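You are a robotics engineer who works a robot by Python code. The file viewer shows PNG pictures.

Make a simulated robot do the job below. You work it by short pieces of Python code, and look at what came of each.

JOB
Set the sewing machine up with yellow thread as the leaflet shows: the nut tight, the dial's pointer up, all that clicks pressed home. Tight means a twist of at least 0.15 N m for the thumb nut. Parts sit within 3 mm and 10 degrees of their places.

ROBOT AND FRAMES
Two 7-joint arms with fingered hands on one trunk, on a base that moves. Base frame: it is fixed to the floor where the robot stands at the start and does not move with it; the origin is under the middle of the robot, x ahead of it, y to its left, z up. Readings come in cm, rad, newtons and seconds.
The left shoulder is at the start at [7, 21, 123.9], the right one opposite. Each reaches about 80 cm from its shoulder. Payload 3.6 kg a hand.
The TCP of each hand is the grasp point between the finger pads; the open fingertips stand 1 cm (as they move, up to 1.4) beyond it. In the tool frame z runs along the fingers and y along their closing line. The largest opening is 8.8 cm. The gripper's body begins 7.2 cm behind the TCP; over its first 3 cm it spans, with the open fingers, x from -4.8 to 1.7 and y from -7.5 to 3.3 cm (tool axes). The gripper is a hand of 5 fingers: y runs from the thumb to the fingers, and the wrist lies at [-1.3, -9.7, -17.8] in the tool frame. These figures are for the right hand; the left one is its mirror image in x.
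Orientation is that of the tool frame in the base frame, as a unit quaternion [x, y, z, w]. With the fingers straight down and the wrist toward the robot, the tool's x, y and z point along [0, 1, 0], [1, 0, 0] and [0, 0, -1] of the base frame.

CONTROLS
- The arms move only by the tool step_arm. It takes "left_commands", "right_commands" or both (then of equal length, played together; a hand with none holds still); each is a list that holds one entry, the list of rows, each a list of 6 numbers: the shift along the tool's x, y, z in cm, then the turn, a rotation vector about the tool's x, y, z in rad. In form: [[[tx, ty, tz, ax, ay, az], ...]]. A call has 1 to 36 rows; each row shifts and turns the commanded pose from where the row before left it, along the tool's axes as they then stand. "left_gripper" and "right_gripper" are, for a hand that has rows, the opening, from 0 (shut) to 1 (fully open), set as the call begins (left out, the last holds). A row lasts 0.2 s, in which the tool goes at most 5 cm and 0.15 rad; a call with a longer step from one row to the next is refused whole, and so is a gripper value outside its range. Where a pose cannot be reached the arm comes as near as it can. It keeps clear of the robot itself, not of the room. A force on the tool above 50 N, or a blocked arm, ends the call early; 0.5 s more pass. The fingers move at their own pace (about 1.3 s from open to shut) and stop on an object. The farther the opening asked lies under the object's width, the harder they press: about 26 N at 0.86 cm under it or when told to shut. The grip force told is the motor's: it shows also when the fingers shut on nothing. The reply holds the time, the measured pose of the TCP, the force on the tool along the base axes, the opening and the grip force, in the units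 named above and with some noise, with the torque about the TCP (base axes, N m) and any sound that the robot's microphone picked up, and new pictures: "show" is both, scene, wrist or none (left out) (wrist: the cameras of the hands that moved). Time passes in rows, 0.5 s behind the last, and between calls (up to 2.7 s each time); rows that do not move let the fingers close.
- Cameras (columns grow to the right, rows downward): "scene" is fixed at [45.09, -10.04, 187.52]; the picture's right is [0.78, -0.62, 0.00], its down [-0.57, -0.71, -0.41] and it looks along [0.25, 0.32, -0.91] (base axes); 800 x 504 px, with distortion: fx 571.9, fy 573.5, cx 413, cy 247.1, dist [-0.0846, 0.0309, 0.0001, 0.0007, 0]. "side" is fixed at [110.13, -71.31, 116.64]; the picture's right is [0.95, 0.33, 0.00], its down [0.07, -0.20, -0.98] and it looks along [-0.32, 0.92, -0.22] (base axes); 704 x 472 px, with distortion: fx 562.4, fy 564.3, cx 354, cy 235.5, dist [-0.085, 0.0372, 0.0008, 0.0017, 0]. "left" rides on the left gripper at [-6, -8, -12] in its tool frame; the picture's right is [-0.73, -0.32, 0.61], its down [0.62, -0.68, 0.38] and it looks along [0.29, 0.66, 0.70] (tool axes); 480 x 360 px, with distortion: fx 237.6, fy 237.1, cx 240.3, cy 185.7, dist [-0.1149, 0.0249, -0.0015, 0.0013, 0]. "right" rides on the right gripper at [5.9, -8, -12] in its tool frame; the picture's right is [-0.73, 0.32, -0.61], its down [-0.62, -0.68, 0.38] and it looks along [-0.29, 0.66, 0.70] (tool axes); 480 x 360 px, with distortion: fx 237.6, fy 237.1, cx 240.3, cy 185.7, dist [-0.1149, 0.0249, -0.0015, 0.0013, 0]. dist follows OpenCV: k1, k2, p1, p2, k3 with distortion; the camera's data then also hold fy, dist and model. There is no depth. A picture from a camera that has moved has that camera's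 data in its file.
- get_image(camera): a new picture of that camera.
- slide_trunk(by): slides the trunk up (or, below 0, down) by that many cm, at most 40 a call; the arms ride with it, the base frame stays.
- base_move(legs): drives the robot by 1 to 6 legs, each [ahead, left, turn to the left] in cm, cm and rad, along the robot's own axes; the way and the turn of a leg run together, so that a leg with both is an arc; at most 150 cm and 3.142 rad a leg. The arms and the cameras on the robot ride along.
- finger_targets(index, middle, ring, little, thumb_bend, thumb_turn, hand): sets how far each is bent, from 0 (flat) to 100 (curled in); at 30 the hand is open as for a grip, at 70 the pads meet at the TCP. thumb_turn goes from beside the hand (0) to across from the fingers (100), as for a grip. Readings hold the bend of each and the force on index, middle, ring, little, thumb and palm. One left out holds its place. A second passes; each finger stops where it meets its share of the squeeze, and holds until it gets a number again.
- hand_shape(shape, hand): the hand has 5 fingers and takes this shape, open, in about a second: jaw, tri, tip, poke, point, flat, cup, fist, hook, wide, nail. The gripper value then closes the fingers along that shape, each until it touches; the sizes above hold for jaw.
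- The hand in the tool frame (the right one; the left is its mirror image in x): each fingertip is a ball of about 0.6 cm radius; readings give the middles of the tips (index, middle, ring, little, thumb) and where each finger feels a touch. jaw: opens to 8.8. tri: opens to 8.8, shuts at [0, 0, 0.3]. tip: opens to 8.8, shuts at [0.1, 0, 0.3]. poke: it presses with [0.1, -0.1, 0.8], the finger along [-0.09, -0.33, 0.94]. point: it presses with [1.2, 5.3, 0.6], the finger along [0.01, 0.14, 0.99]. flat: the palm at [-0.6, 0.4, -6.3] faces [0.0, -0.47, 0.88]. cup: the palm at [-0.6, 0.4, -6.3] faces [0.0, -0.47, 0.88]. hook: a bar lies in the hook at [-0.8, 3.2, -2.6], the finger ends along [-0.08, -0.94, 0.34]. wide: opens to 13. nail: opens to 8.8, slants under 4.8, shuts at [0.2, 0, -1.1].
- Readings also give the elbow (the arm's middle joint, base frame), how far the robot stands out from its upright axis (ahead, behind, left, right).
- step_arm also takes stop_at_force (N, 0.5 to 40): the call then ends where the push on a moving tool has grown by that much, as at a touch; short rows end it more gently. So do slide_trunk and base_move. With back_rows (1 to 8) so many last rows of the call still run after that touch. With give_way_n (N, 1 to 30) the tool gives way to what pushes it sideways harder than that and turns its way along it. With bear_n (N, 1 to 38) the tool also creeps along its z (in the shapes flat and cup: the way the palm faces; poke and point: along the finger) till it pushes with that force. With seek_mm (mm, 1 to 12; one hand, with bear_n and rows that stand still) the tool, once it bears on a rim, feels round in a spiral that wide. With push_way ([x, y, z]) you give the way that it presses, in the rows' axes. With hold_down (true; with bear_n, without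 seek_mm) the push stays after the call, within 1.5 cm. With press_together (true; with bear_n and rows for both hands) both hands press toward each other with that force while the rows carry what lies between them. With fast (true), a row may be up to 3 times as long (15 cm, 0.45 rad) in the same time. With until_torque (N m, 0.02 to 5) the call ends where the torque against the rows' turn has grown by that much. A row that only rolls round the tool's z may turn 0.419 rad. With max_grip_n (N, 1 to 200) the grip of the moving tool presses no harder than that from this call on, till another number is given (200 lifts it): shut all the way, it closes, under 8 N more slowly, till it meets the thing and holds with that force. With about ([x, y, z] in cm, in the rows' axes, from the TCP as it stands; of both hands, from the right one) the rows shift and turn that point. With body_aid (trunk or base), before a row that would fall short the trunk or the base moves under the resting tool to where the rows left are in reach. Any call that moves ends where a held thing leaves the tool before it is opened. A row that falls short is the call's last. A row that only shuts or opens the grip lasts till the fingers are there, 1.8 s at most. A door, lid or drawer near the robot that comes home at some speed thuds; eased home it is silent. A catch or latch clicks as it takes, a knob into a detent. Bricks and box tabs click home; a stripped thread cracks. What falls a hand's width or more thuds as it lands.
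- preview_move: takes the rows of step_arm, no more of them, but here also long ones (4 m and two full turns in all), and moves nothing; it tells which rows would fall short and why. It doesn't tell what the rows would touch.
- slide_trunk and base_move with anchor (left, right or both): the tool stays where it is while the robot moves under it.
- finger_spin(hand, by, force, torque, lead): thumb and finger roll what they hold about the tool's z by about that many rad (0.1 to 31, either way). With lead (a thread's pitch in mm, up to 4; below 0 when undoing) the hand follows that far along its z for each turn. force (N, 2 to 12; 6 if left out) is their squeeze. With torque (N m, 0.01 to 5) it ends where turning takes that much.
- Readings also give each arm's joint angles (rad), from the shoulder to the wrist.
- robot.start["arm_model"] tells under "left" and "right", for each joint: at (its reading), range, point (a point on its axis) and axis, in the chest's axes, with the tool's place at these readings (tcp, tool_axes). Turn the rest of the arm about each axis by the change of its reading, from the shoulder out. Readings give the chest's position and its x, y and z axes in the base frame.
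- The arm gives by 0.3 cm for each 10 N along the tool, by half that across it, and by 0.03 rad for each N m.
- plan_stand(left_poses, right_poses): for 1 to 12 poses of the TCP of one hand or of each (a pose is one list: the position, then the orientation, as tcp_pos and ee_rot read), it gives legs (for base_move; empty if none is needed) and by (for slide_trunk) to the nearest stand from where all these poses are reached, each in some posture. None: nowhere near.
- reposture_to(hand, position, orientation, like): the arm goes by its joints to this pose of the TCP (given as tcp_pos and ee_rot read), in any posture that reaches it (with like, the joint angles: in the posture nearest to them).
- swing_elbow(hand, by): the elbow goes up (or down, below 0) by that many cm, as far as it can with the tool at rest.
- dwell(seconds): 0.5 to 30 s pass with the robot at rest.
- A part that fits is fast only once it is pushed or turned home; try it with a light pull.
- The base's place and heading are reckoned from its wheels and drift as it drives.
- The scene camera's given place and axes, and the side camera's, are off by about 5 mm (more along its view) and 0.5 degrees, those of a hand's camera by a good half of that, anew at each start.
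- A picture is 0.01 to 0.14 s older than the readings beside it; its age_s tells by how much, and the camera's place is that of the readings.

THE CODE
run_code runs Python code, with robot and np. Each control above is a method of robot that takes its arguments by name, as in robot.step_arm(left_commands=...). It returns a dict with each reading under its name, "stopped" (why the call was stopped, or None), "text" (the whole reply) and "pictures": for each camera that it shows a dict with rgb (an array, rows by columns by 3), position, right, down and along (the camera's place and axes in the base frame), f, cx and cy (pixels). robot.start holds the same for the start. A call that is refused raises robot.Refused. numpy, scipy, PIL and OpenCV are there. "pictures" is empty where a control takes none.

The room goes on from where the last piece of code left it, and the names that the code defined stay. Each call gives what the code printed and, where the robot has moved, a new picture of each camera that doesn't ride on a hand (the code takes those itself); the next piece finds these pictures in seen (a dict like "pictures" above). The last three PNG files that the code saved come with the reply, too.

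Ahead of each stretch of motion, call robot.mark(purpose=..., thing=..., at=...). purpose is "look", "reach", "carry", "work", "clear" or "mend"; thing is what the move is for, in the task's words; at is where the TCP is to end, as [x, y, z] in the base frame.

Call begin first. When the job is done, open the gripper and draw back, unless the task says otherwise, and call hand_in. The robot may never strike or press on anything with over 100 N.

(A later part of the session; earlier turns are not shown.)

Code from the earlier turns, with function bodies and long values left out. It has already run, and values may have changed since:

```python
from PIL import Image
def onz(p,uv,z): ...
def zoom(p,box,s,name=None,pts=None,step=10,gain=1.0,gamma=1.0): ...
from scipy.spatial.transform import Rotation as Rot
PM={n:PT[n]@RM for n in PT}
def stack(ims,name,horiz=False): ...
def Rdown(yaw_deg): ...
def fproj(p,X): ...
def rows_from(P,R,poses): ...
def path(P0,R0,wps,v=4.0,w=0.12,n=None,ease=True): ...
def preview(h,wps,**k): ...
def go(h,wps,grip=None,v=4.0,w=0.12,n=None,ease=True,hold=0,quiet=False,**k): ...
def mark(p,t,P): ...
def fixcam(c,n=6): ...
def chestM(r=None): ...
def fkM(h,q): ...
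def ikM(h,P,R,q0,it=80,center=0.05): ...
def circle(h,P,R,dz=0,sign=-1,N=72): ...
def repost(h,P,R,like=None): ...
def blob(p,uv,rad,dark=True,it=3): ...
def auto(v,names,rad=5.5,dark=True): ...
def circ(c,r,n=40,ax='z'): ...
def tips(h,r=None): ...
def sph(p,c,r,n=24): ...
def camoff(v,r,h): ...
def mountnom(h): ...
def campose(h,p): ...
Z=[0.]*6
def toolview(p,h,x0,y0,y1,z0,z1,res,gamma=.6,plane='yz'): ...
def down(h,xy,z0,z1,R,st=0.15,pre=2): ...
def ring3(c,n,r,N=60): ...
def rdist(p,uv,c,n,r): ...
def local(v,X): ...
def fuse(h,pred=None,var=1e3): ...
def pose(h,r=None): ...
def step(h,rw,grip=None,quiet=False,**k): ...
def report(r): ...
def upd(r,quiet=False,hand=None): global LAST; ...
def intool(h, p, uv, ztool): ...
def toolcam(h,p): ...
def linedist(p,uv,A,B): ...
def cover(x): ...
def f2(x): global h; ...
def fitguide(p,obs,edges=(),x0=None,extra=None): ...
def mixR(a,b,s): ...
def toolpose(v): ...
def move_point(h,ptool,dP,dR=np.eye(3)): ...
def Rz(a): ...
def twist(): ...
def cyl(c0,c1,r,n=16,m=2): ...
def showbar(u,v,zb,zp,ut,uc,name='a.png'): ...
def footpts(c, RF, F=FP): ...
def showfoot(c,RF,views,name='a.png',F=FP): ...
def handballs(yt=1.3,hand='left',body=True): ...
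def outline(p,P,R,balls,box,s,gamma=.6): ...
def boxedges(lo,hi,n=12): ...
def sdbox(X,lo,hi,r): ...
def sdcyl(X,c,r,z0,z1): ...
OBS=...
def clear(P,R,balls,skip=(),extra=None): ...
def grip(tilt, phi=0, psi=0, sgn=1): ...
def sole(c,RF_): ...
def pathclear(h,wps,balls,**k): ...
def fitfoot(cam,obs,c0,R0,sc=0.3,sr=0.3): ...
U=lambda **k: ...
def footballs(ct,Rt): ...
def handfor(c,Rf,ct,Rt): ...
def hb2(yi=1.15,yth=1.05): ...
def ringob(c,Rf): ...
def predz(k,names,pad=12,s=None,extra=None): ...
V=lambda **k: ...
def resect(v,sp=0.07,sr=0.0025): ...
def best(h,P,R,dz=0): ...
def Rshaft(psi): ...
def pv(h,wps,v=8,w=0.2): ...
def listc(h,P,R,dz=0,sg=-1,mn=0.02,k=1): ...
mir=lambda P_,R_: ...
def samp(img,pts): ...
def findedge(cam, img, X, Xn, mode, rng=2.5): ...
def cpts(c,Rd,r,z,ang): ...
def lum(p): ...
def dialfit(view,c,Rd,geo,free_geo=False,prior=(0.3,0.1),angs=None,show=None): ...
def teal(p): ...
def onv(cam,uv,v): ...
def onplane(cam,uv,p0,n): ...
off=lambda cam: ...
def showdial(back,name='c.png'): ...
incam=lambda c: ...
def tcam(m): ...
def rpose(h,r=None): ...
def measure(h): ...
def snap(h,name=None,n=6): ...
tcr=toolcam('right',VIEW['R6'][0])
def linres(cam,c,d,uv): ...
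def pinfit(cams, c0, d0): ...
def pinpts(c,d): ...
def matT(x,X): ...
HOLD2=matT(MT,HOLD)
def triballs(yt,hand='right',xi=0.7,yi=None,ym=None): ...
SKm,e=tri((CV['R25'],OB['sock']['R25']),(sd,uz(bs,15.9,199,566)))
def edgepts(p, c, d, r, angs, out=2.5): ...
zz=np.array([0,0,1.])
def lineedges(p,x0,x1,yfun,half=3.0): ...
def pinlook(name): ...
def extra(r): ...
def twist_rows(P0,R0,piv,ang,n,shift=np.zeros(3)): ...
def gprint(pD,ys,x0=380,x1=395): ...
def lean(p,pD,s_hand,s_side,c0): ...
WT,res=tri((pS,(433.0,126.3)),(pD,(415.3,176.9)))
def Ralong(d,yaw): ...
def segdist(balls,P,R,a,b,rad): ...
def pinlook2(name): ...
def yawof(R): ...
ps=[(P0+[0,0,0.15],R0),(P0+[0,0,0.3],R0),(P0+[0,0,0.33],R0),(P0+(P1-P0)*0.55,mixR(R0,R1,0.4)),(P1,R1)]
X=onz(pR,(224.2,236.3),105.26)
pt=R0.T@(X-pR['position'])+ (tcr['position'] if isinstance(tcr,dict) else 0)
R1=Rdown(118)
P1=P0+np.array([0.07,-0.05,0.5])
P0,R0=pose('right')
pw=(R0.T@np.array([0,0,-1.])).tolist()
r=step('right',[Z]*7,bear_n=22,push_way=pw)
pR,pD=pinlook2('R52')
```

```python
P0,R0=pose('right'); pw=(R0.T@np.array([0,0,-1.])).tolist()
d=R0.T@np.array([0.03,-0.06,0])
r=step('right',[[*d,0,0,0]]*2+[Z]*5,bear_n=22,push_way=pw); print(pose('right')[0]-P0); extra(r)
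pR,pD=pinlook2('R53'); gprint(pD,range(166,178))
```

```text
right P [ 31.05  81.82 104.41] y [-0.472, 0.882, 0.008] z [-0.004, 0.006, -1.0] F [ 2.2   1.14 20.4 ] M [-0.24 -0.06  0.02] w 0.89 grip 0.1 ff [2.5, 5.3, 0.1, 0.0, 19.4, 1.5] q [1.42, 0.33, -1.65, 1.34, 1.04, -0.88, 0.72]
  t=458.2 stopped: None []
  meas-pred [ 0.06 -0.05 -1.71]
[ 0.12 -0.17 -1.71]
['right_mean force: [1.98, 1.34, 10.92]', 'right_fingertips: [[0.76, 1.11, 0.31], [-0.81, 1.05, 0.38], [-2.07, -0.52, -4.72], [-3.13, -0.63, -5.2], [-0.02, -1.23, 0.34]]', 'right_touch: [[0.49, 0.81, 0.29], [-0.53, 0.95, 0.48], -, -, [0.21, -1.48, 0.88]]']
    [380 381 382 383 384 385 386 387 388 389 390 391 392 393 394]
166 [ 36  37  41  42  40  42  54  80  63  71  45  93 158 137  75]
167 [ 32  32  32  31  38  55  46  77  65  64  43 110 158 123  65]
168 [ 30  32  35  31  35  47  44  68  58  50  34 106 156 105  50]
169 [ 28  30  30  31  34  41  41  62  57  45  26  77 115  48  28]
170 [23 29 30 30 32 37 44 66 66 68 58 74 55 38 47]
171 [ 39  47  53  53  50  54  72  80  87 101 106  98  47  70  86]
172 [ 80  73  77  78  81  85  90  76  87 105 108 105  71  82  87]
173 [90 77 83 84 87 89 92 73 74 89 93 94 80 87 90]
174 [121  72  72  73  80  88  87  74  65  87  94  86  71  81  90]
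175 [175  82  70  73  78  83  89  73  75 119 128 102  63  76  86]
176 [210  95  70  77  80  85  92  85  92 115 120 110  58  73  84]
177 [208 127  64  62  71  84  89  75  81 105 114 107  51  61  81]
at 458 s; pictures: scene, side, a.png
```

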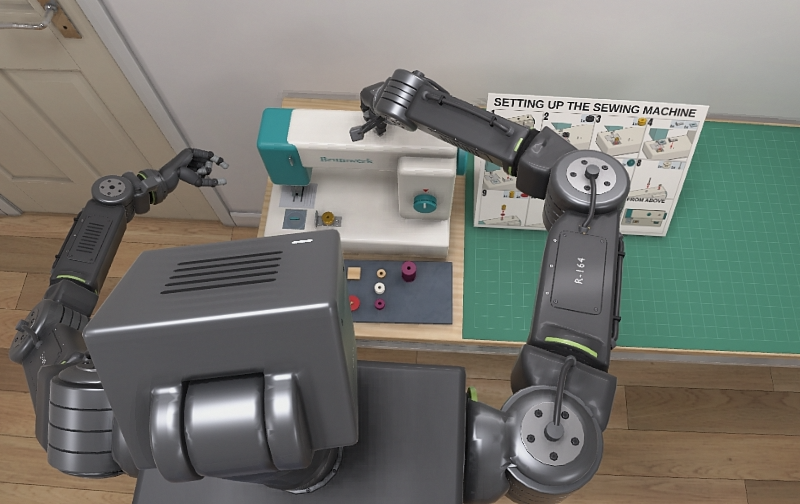

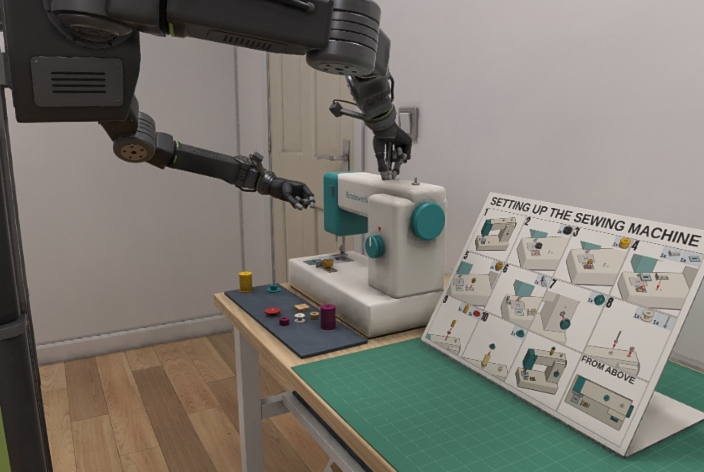

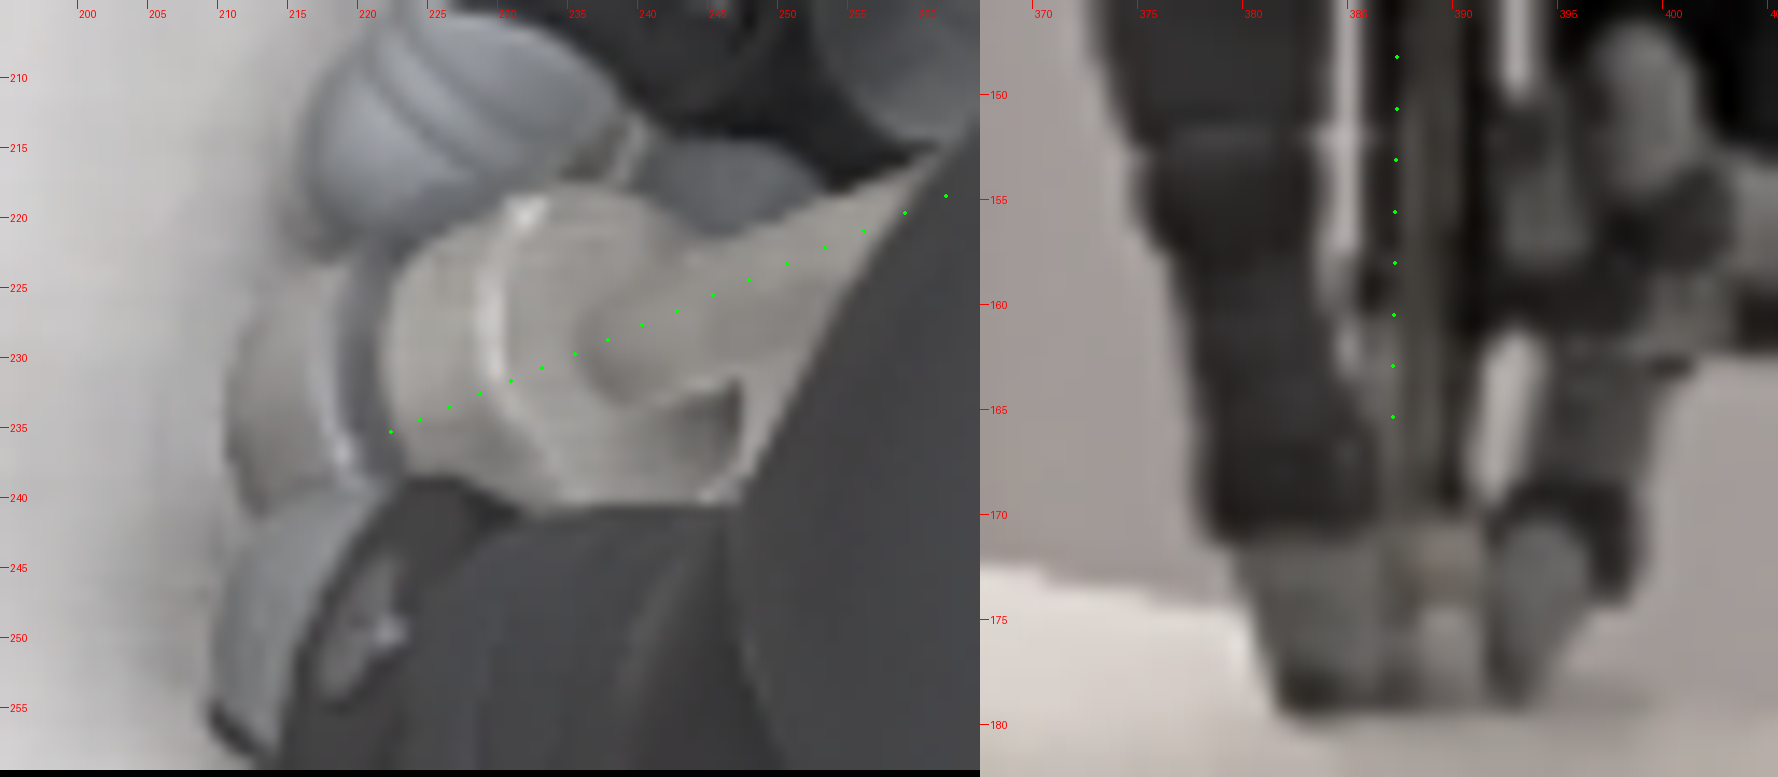

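```python
P0,R0=pose('right')
mark('mend','spool pin',P0+[0,0,1.3])
r=step('right',rows_from(P0,R0,[(P0+[0,0,z],R0) for z in (0.4,0.8,1.2,1.7,2.0)]),grip=0.5); extra(r)
pS=fixcam('scene',4)
print('table back edge',onz(pS,(420,103),76.3),'wall foot',onz(pS,(232,222),0.0))
pR,pD=pinlook2('R54'); gprint(pD,range(166,178))
```

```text
right P [ 31.01  81.77 105.34] y [-0.473, 0.881, 0.005] z [-0.001, 0.005, -1.0] F [-0.56  0.18  0.1 ] M [ 0.01 -0.01 -0.01] w 4.45 grip 0.0 ff [0.0, 0.0, 0.0, 0.1, 0.0, 0.0] q [1.43, 0.34, -1.63, 1.37, 1.04, -0.9, 0.72]
  t=459.6 stopped: None []
  meas-pred [-0.04 -0.06 -1.07]
['right_fingertips: [[0.73, 2.75, 0.3], [-0.75, 2.8, 0.29], [-2.07, -0.52, -4.72], [-3.13, -0.63, -5.2], [-0.04, -2.9, 0.17]]']
table back edge [ 37.67 109.41  76.3 ] wall foot [-30.86 111.23   0.  ]
    [380 381 382 383 384 385 386 387 388 389 390 391 392 393 394]
166 [ 31  54 123 153 150 151 143 107 108  97  75  68  57  52 100]
167 [ 68  83 137 152 150 151 144 106 107  94  65  64  52  78 121]
168 [ 78  98 136 151 149 151 143 101 100  83  67  69  54  98 127]
169 [ 76  93 123 151 152 152 131  90  89  67  50  47  55 103 102]
170 [ 78  90 116 149 150 151 119  84  80  73  53  54  59 106  83]
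171 [ 80  89 112 144 131 131 119 104 103 110  95  91  73 130  89]
172 [ 75  86 106 145 122 118 120 114 115 121 118 108 102 148 131]
173 [ 63  76 104 142 121 115 117 110 110 110 107 125 145 153 149]
174 [ 47  89 131 141 115  99  92  87  92 102 106 132 149 149 150]
175 [ 99 164 168 142 118 114  84  75  84 112 124 128 147 147 147]
176 [185 206 202 155 109 117 114 112 113 121 122 127 146 146 146]
177 [198 197 194 148  99  98 101 103 106 112 117 123 141 143 144]
at 460 s; pictures: scene, side, a.png
```

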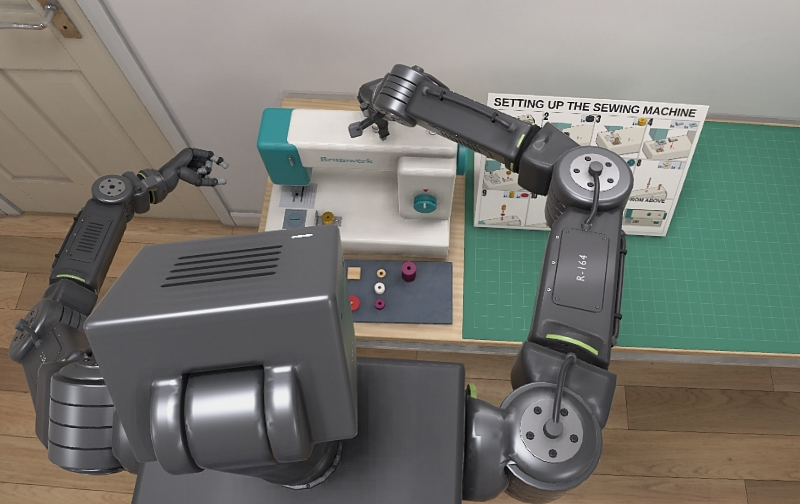

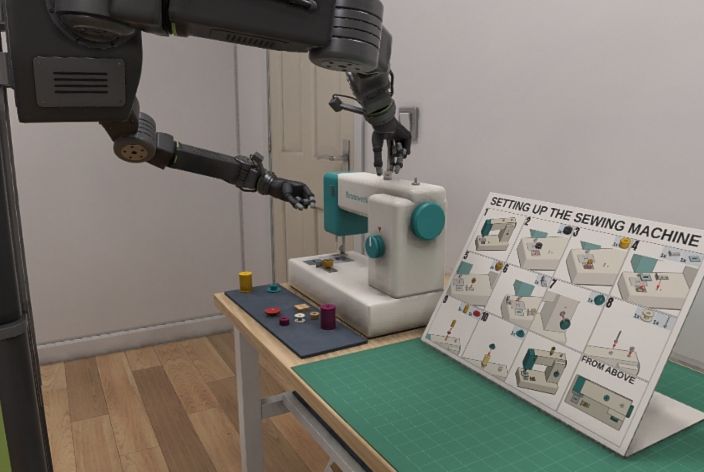

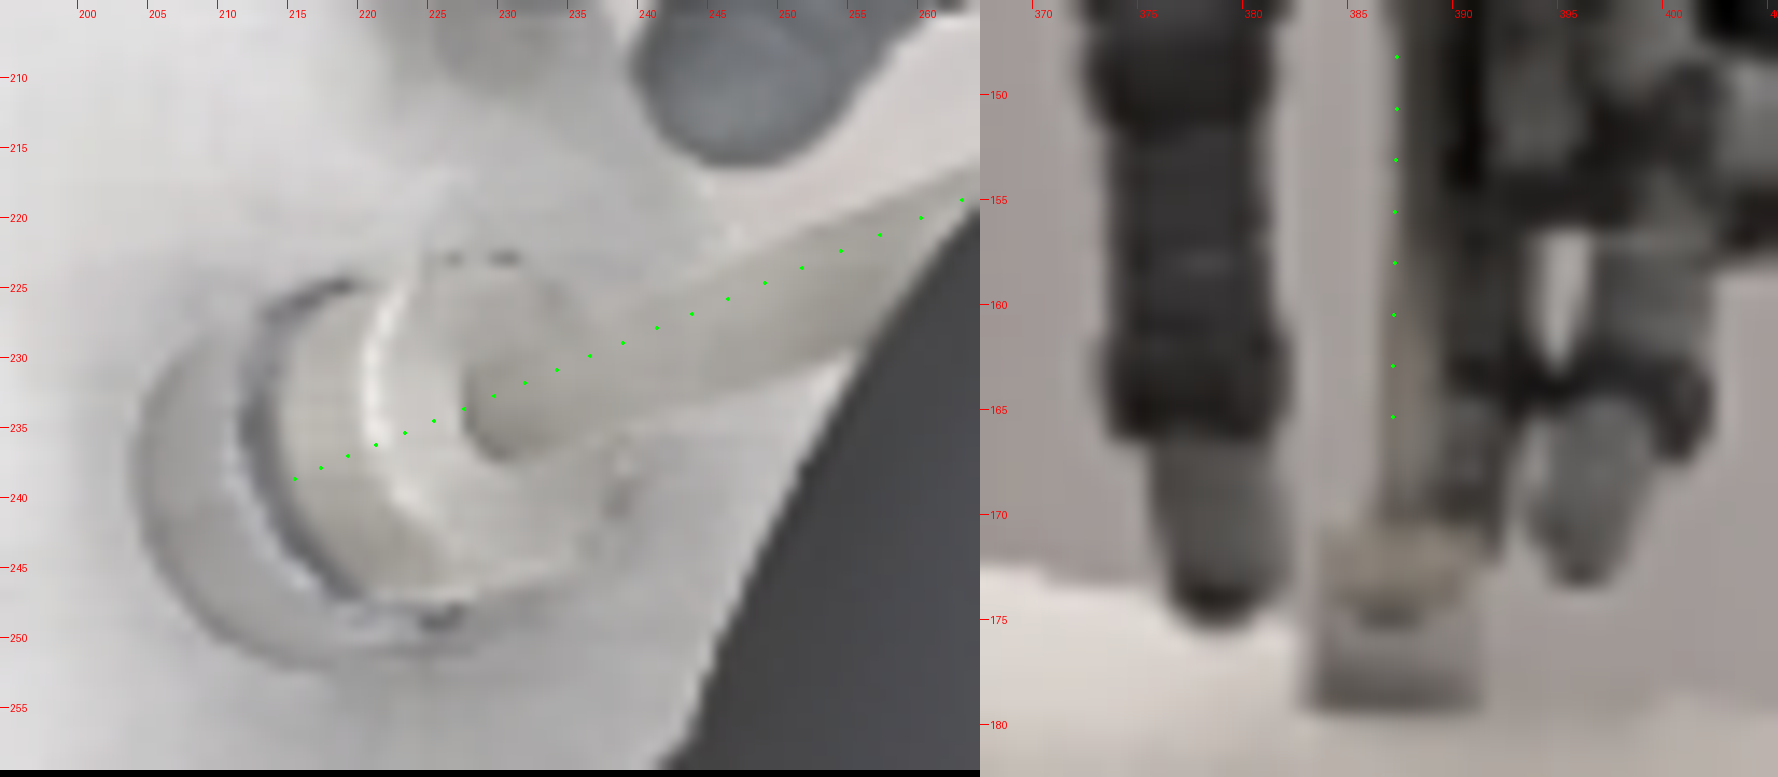

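```python
P0,R0=pose('right')
PALM=np.array([-0.6,0.4,-6.3]); NP=np.array([0,-0.471,0.882])
Rf=Rdown(118)@Rot.from_rotvec([-np.arctan2(0.471,0.882),0,0]).as_matrix(); print(Rf@NP)
tgt=np.array([31.15,82.0,112.1])
p0=P0+R0@PALM
ps=[]
for t in (0.1,0.3,0.55,0.78,0.93,1.0):
    R=mixR(R0,Rf,t); ps.append((p0+(tgt-p0)*min(1,2*t)-R@PALM,R))
rw=rows_from(P0,R0,ps); t=robot.preview_move(right_commands=[rw])['text'].split('\n')[0]; print(t)
if t.startswith('every'):
    mark('mend','spool pin',ps[-1][0])
    r=upd(robot.hand_shape(shape='flat',hand='right'),True); extra(r)
    r=step('right',rw,stop_at_force=4); extra(r)
    pR=snap('right','R55',8); pD=fixcam('side',12); pS=fixcam('scene',6)
    P,R=pose('right')
    a=zoom(pR,(130,130,330,330),4,None,fproj(pR,np.array([SKm+[0,0,z] for z in np.arange(0,7.1,0.5)])),gamma=0.8,step=20)
    b=zoom(pD,(345,110,430,185),11,None,np.r_[fproj(pD,np.array([SKm+[0,0,z] for z in (6,7)])),[fproj(pD,P+R@PALM)]],gamma=0.7,step=5)
    stack([a,b],'a.png',True)
```

```text
[-0.  0. -1.]
every row is in reach
['right_fingertips: [[0.91, 7.79, -1.84], [-0.86, 8.68, -1.44], [-2.65, 7.37, -1.33], [-4.69, 5.45, -2.3], [3.91, 4.41, -3.8]]']
right P [ 29.43  84.   106.29] y [-0.414, 0.779, 0.471] z [-0.222, 0.415, -0.882] F [ 0.25 -0.58  0.4 ] M [-0.03  0.02 -0.03] w 8.04 grip 0.1 ff [0.0, 0.1, 0.0, 0.0, 0.0, 0.0] q [1.2, 0.44, -1.51, 1.54, 0.24, -0.67, 1.17]
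  t=462.6 stopped: None []
  meas-pred [ 0.05 -0.03 -0.09]
['right_fingertips: [[0.9, 7.99, -1.95], [-0.92, 8.92, -1.58], [-2.77, 8.11, -1.96], [-4.59, 6.16, -2.77], [3.4, 4.7, -4.03]]']
at 463 s; pictures: scene, side, a.png
```

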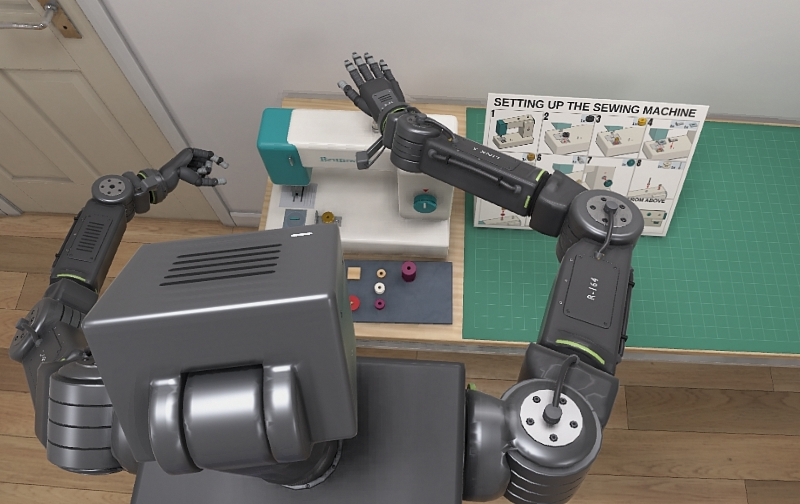

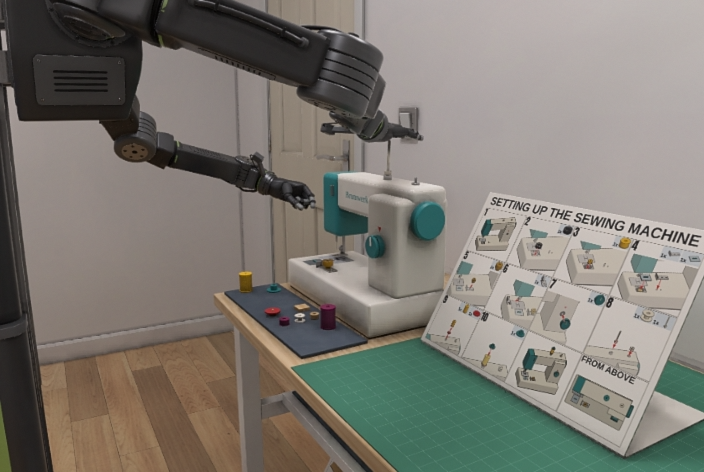

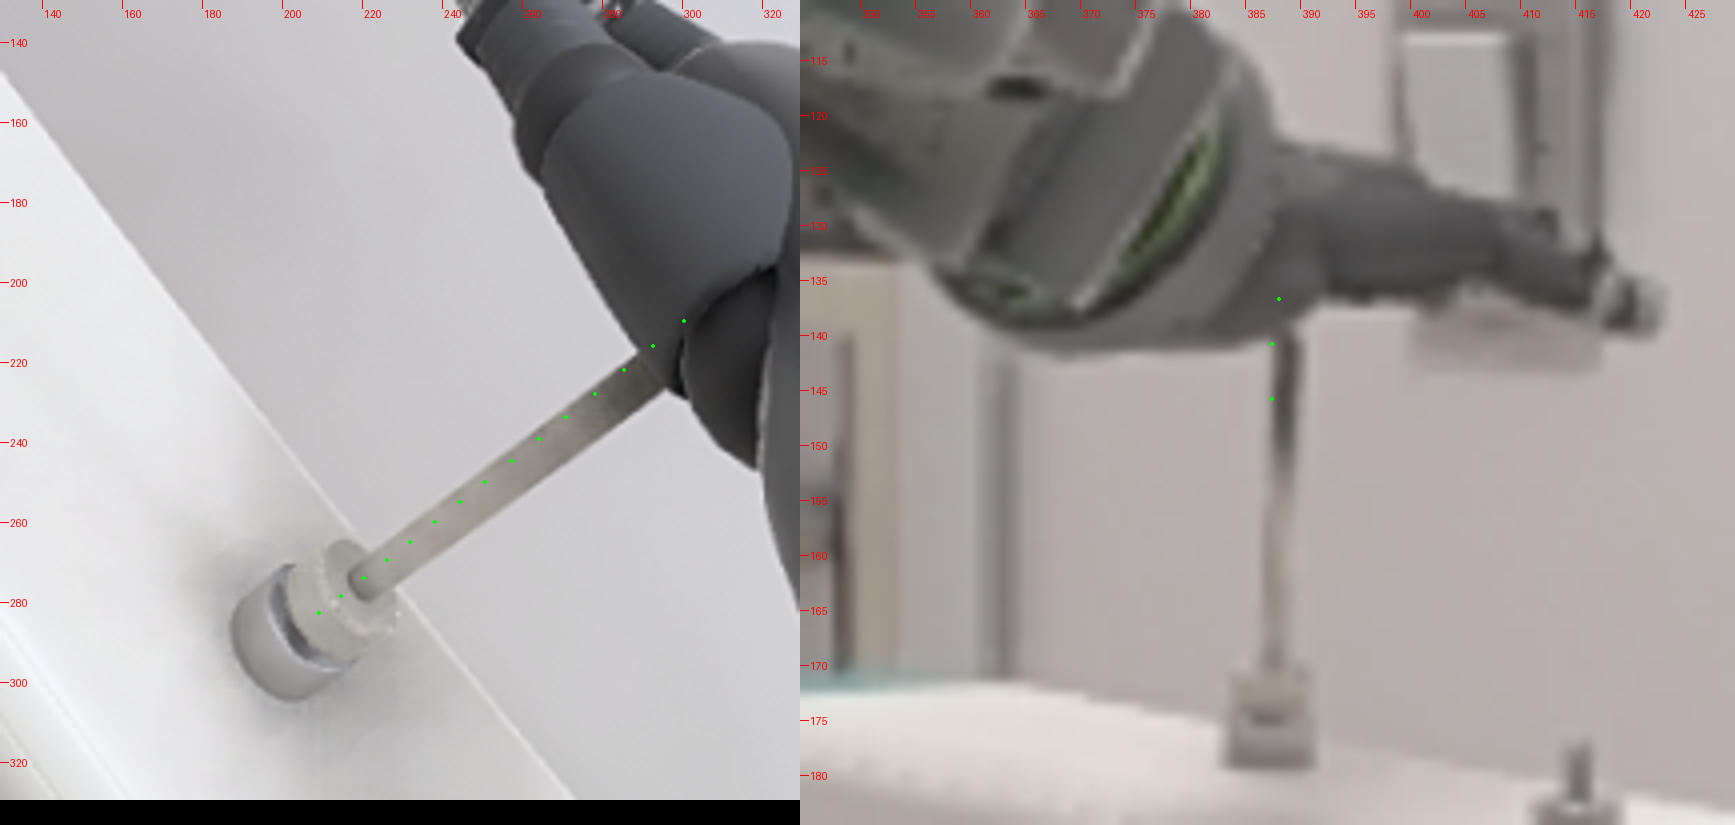

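```python
P0,R0=pose('right')
mark('work','spool pin',P0+[0,0,-1.4])
r=step('right',rows_from(P0,R0,[(P0+[0,0,-z],R0) for z in np.arange(0.25,1.8,0.15)]),stop_at_force=2); extra(r)
P1,R1=pose('right'); pw=(R1.T@np.array([0,0,-1.])).tolist()
d=R1.T@np.array([-0.09,-0.07,0])
r=step('right',[Z]+[[*d,0,0,0]]*2+[Z]*3,bear_n=12,push_way=pw); print(pose('right')[0]-P1); extra(r)
def pinlook3(name):
    pR=snap('right',name,8); pD=fixcam('side',12)
    P,R=pose('right')
    a=zoom(pR,(180,195,320,310),7,None,fproj(pR,np.array([SKm+[0,0,z] for z in np.arange(0,7.1,0.5)])),gamma=0.8,step=20)
    b=zoom(pD,(365,130,410,185),15,None,np.r_[fproj(pD,np.array([SKm+[0,0,z] for z in (5,6,7)])),[fproj(pD,P+R@PALM)]],gamma=0.7,step=5)
    stack([a,b],'a.png',True); gprint(pD,range(168,178)); return pR,pD
pR,pD=pinlook3('R56')
```

```text
right P [ 29.44  84.06 105.23] y [-0.415, 0.779, 0.47] z [-0.223, 0.414, -0.883] F [-0.98  0.2   0.3 ] M [ 0.01 -0.01  0.03] w 8.04 grip 0.1 ff [0.0, 0.0, 0.1, 0.0, 0.1, 0.1] q [1.17, 0.43, -1.5, 1.52, 0.21, -0.66, 1.17]
  t=465.3 stopped: stopped in row 11 (right hand): the force on the tool changed by as much as was asked; the commanded pose now lies on the row's line, as far along as the tool got []
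  meas-pred [0.01 0.05 0.69]
['right_fingertips: [[0.9, 7.99, -1.95], [-0.92, 8.92, -1.58], [-2.77, 8.11, -1.96], [-4.63, 6.35, -3.09], [3.4, 4.7, -4.03]]', "stopped in row 11 (right hand): the force on the tool changed by as much as was asked; the commanded pose now lies on the row's line, as far along as the tool got"]
right P [ 29.34  83.7  104.84] y [-0.417, 0.779, 0.468] z [-0.22, 0.413, -0.884] F [ 0.   0.  10.8] M [-0.19 -0.16 -0.02] w 8.04 grip 0.1 ff [0.2, 0.0, 0.0, 0.1, 0.0, 11.0] q [1.16, 0.42, -1.5, 1.51, 0.21, -0.66, 1.17]
  t=466.6 stopped: None ['heard: snap']
  meas-pred [ 0.08 -0.22 -0.4 ]
[-0.1  -0.36 -0.4 ]
['right_mean force: [-0.16, -0.37, 11.84]', 'right_fingertips: [[0.9, 7.99, -1.95], [-0.92, 8.92, -1.58], [-2.77, 8.11, -1.96], [-4.63, 6.35, -3.09], [3.4, 4.7, -4.03]]', 'heard: snap']
    [380 381 382 383 384 385 386 387 388 389 390 391 392 393 394]
168 [150 150 150 150 152 149  93 104 125 150 151 151 150 150 150]
169 [149 150 150 151 153 153  86  91 119 151 151 152 150 150 150]
170 [149 150 150 144 127 121  73  79  95 121 120 150 152 150 150]
171 [149 149 150 133 101  99  98 106  99 102  96 147 151 150 150]
172 [149 149 150 133 105 108 114 113 113 114 110 146 151 150 149]
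173 [148 149 149 133 104 102 105 105 103 103 106 144 151 149 150]
174 [151 149 148 133 104  96  96 100  98 100 104 139 150 149 148]
175 [182 171 162 136 105  94  90  94  91 104 117 128 149 149 148]
176 [196 194 191 152 111 113 117 112 112 117 119 127 150 149 148]
177 [190 189 186 147 105 102 105 106 108 111 114 124 154 153 151]
at 467 s; pictures: scene, side, a.png
```

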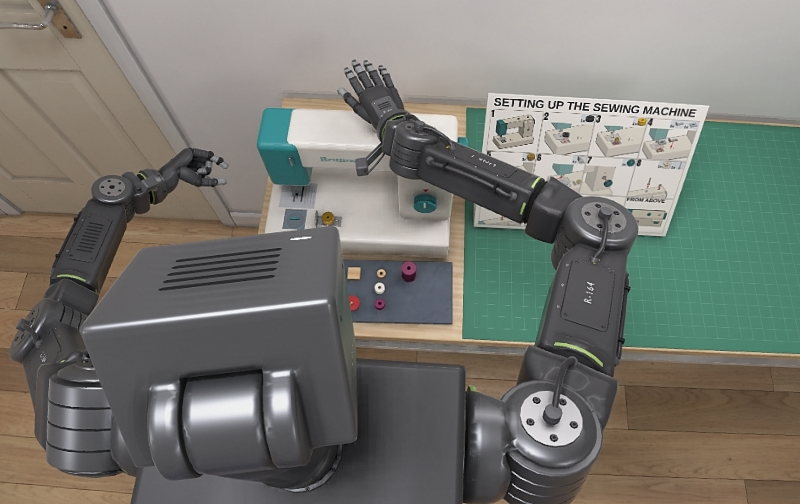

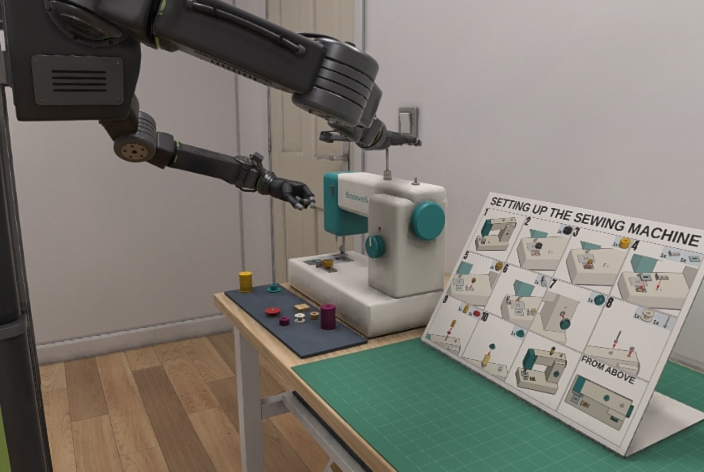

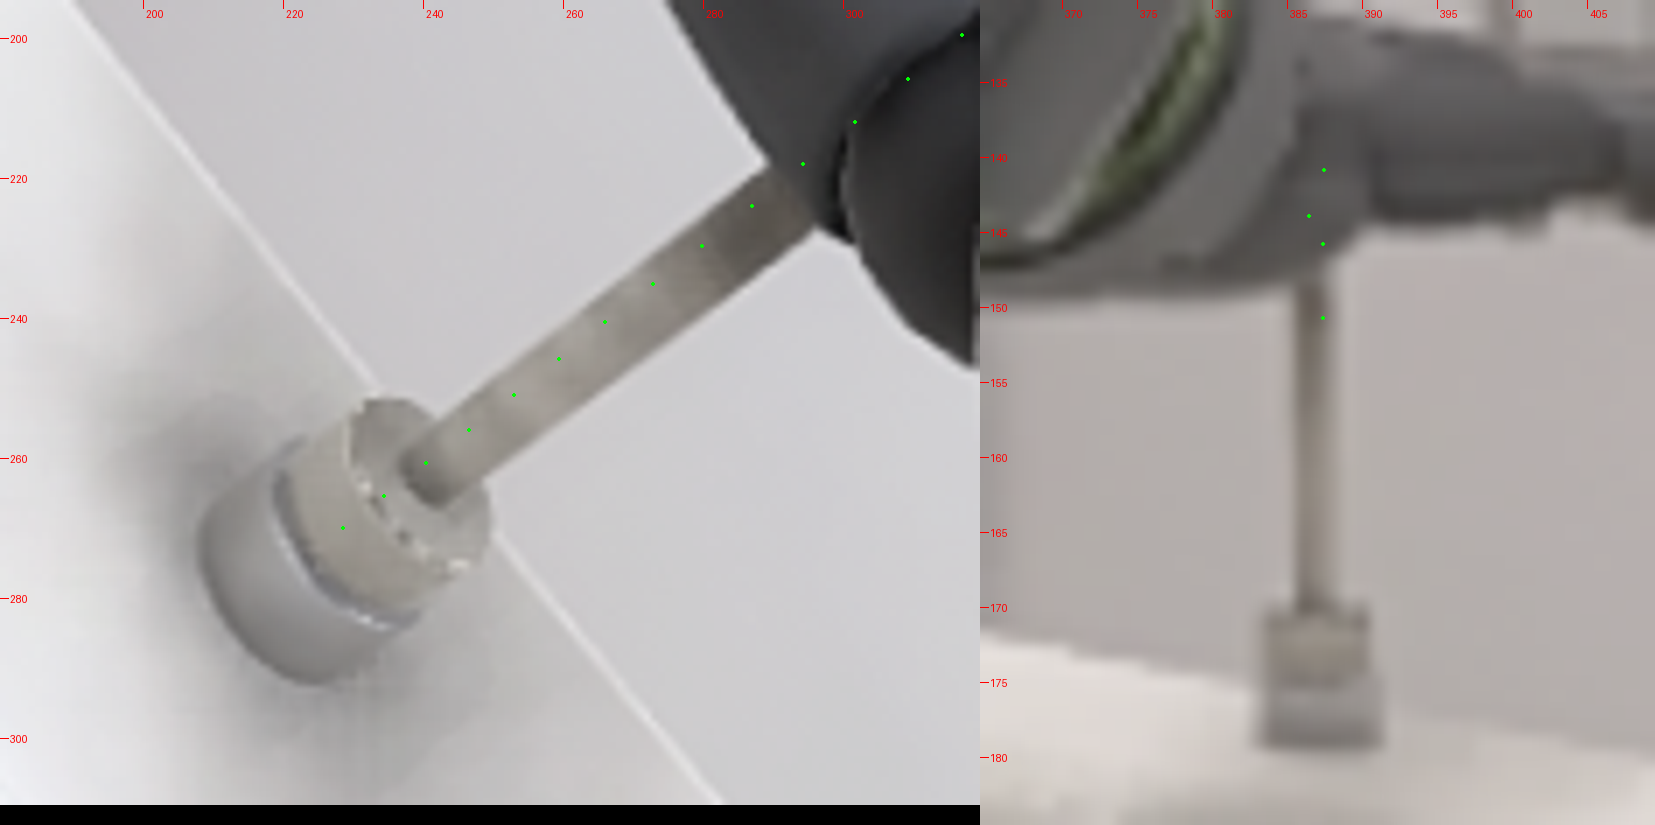

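```python
def cylsdf(c,r,z0,z1):
    c=np.array(c[:2],float)
    def f(X):
        a=np.linalg.norm(X[:,:2]-c,axis=1)-r; b=np.maximum(z0-X[:,2],X[:,2]-z1)
        return np.where((a<0)&(b<0),np.maximum(a,b),np.hypot(np.maximum(a,0),np.maximum(b,0)))
    return f
OBS['pin']=cylsdf(HOLD2,0.95,76.5,77.55)
OBS['rod']=cylsdf(SKm,0.32,103,111.1); OBS['collar']=cylsdf(SKm,0.88,103,105.05)
OBS['winder']=cylsdf(WT,0.3,103,104.85)
WB=np.array([31.91,61.36,77.85])
tb=triballs(2.0); tbc=triballs(1.3)
for yaw in (130,140,150,160,170,180):
    R=Rdown(yaw); Pp=np.array([WB[0],WB[1],77.75]); Pm=np.array([WT[0],WT[1],104.7])
    a=clear(Pp,R,tb,skip=('wbob','mat')); b=clear(Pm,R,tb,skip=('winder','arm'))
    wps=[(np.array([33,66,108.]),mixR(Rf,R,0.5)),(Pp+[0,0,8],R),(Pp,R),(Pp+[0,0,6],R),(np.array([39,66,104.]),R),(Pm+[0,0,4],R),(Pm,R)]
    print(yaw,'pick',round(a[0],2),a[1],'mount',round(b[0],2),b[1],pv('right',wps,8,0.3))
```

```text
130 pick -0.07 pin mount 2.25 col (15, 'every row is in reach')
140 pick 0.28 pin mount 2.25 col (15, 'every row is in reach')
150 pick 0.65 pin mount 2.25 col (15, 'every row is in reach')
160 pick 1.01 pin mount 2.25 col (15, 'every row is in reach')
170 pick 1.05 ped mount 2.25 col (15, 'every row is in reach')
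180 pick 1.12 ped mount 2.25 col (15, 'every row is in reach')
at 467 s; pictures: scene, side
```

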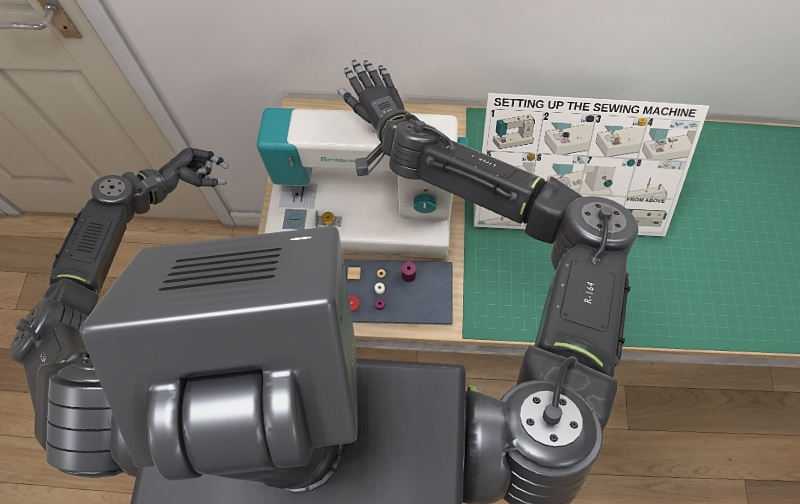

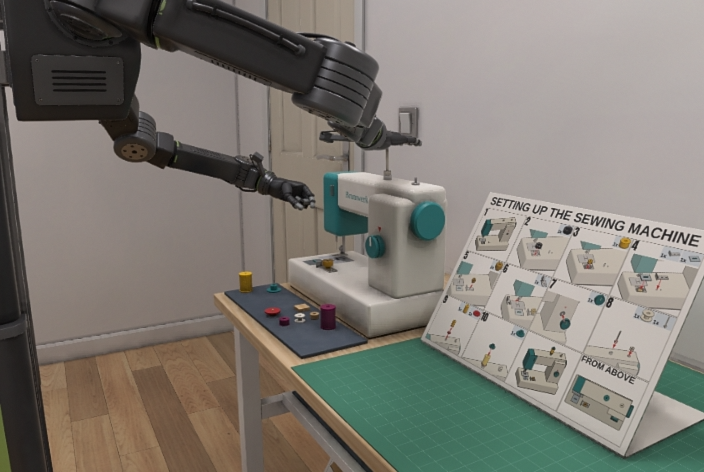

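```python
def flatballs():
    o=[]
    for a,b in [((0.9,2.5,-6.5),(0.9,8,-1.95)),((-0.9,2.6,-6.6),(-0.9,8.9,-1.6)),((-2.3,2.3,-7),(-2.8,8.1,-2)),((-3.9,1,-6.8),(-4.6,6.3,-3)),((2,-2,-8.5),(3.6,4.7,-4))]:
        for s in np.linspace(0,1,14): o.append(np.r_[np.array(a)*(1-s)+np.array(b)*s,0.95])
    b=handballs(1.3,'right'); return np.r_[np.array(o),b[b[:,2]<-7.5]]
fb=flatballs()
P0,R0=pose('right'); Rb=Rdown(160); Ph=np.array([WB[0],WB[1],83.6])
wps=[(P0+[0.2,-1.0,3.0],R0),(np.array([32.5,72,110.0]),mixR(R0,Rb,0.25)),(np.array([33,63,101.]),mixR(R0,Rb,0.7)),(Ph,Rb)]
ps=path(P0,R0,wps,v=0.5,w=0.03,ease=False); cl=[clear(p,r_,fb)[:2] for p,r_ in ps]; print([(round(a,1),b) for a,b in cl[::6]], min(cl[4:]))
print(pv('right',wps,4,0.12))
if min(cl[4:])[0]>0.8:
    mark('reach','white bobbin',Ph)
    r=go('right',wps,v=4,w=0.12)
    r=upd(robot.hand_shape(shape='tri',hand='right'),True)
    pR=snap('right','R57',8); pD=fixcam('side',12)
    Image.fromarray(np.asarray(pR['rgb']).astype(np.uint8)).resize((1200,900)).save('c.png')
    u=fproj(pR,WB).astype(int)
    a=zoom(pR,(u[0]-45,u[1]-40,u[0]+45,u[1]+40),10,None,np.r_[fproj(pR,ring3(WB,zz,1.02,24)),fproj(pR,ring3(HOLD2,zz,0.3,8)),fproj(pR,ring3(PM['pbob2'],zz,0.3,8))],step=10)
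    b=zoom(pD,(372,133,432,190),14,None,None,gamma=0.9,step=5)
    stack([a,b],'a.png',True)
```

```text
[(np.float64(-0.1), 'rod'), (np.float64(2.7), 'rod'), (np.float64(3.5), 'rod'), (np.float64(3.1), 'rod'), (np.float64(2.9), 'rod'), (np.float64(4.1), 'rod'), (np.float64(5.6), 'rod'), (np.float64(7.5), 'rod'), (np.float64(7.3), 'arm'), (np.float64(7.3), 'arm'), (np.float64(6.6), 'col'), (np.float64(6.9), 'col'), (np.float64(7.4), 'col'), (np.float64(7.9), 'col'), (np.float64(5.7), 'bed'), (np.float64(2.9), 'bed')] (np.float64(1.83023357860545), 'rod')
(14, 'every row is in reach')
right P [31.86 61.45 82.82] y [-0.938, 0.346, 0.005] z [-0.004, 0.003, -1.0] F [0.18 0.56 0.7 ] M [ 0.01 -0.01 -0.03] w 8.04 grip 0.0 ff [0.1, 0.0, 0.1, 0.0, 0.0, 0.1] q [1.14, 0.44, -2.07, 1.57, 0.73, -0.32, 0.48]
  t=470.1 stopped: None []
  meas-pred [-0.05  0.09 -0.78]
at 471 s; pictures: scene, side, c.png, a.png
```

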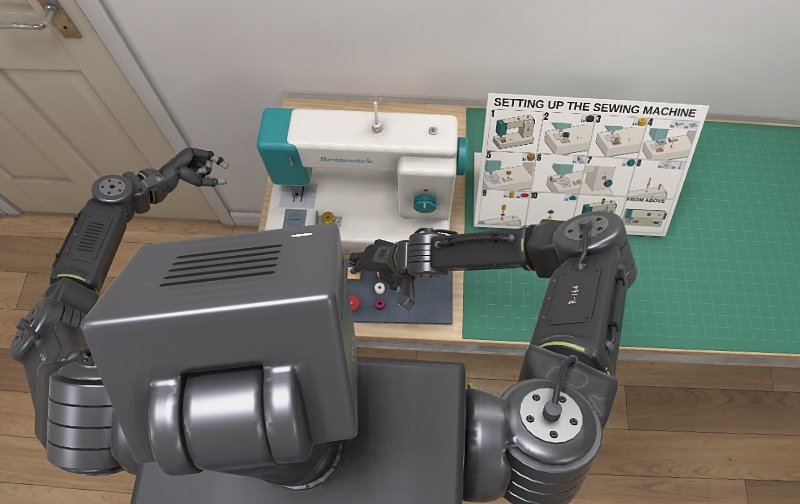

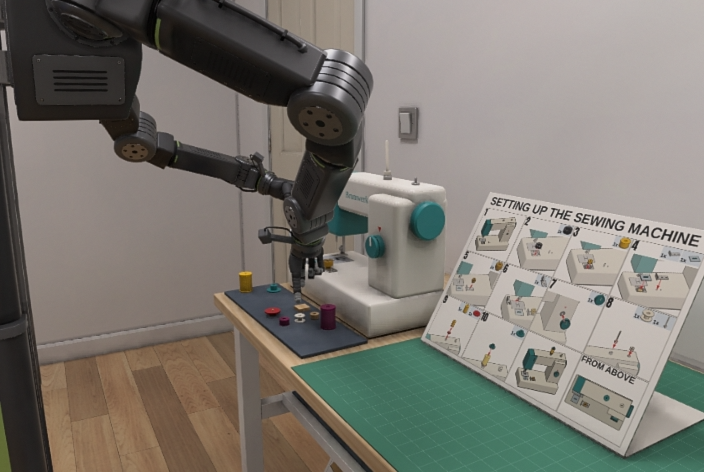

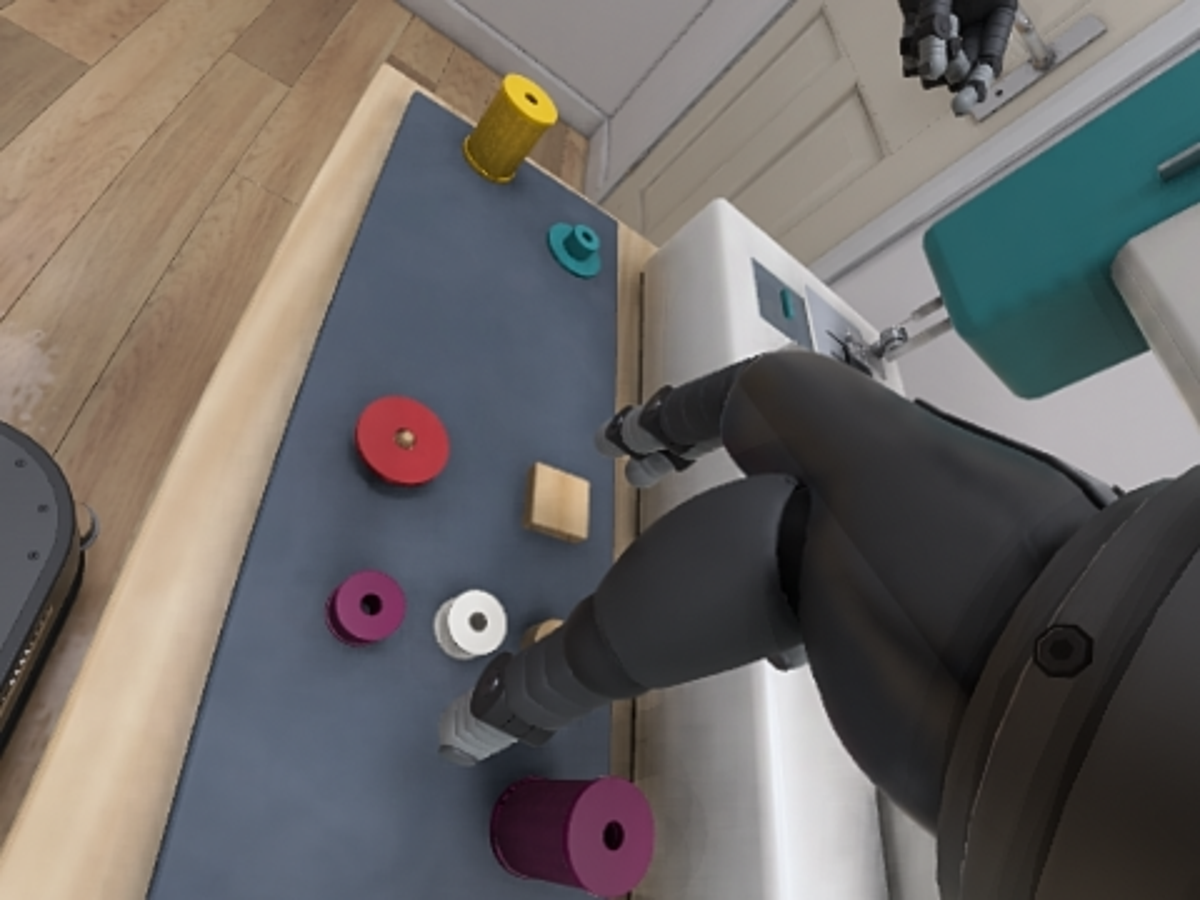

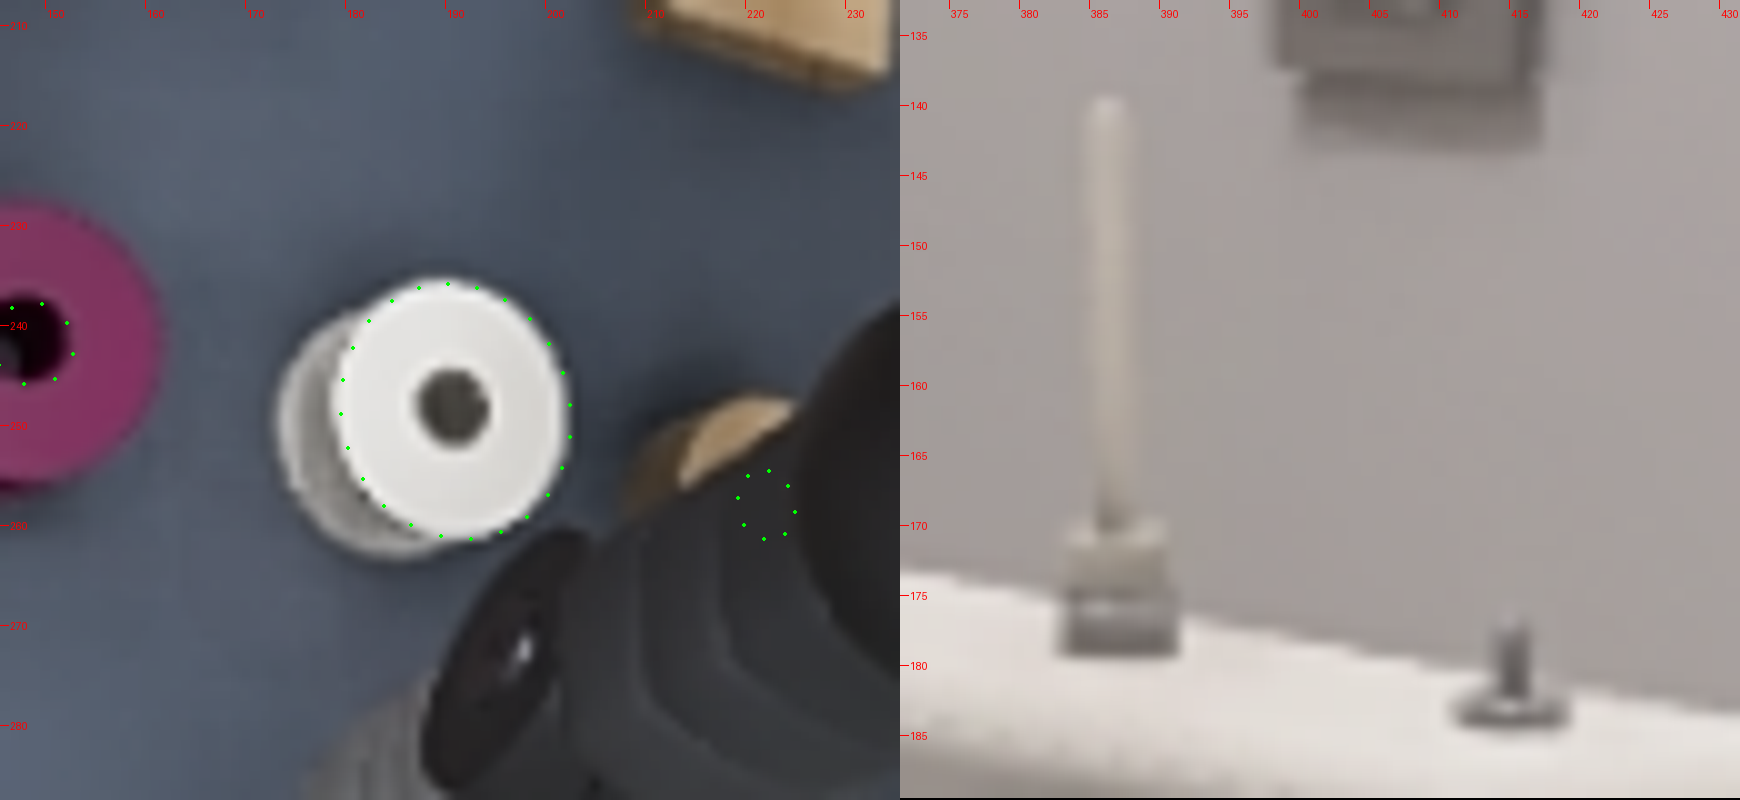

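```python
X=onz(pR,(190.8,248.1),77.85); print(X)
Pg=np.array([X[0],X[1],77.7])-Rb@np.array([-0.03,-0.03,0])
mark('reach','white bobbin',Pg)
r=go('right',[(Pg+[0,0,2.0],Rb),(Pg,Rb)],grip=0.34,v=0.9,hold=1); extra(r)
pR=snap('right','R58',8); pD=fixcam('side',8)
P,R=pose('right')
a=zoom(pR,(190,200,270,270),12,None,fproj(pR,ring3(P+R@np.array([-0.03,-0.03,-0.15]),zz,1.02,24)),gamma=0.8,step=10)
u=fproj(pD,WB).astype(int)
b=zoom(pD,(u[0]-22,u[1]-25,u[0]+22,u[1]+15),20,None,None,gamma=0.8,step=5)
stack([a,b],'a.png',True)
```

```text
[31.9  61.3  77.85]
right P [31.77 61.42 77.75] y [-0.939, 0.344, 0.004] z [-0.003, 0.002, -1.0] F [ 0.07 -0.07  0.3 ] M [-0.01 -0.01 -0.01] w 3.05 grip 0.1 ff [0.0, 0.0, 0.1, 0.0, 0.0, 0.0] q [1.04, 0.36, -2.09, 1.38, 0.73, -0.22, 0.44]
  t=473.1 stopped: None []
  meas-pred [-0.14  0.22  0.08]
['right_fingertips: [[0.71, 2.11, 0.27], [-0.72, 2.08, 0.25], [-2.1, -0.63, -4.64], [-2.96, -0.73, -5.22], [-0.07, -2.11, 0.19]]']
at 473 s; pictures: scene, side, a.png
```

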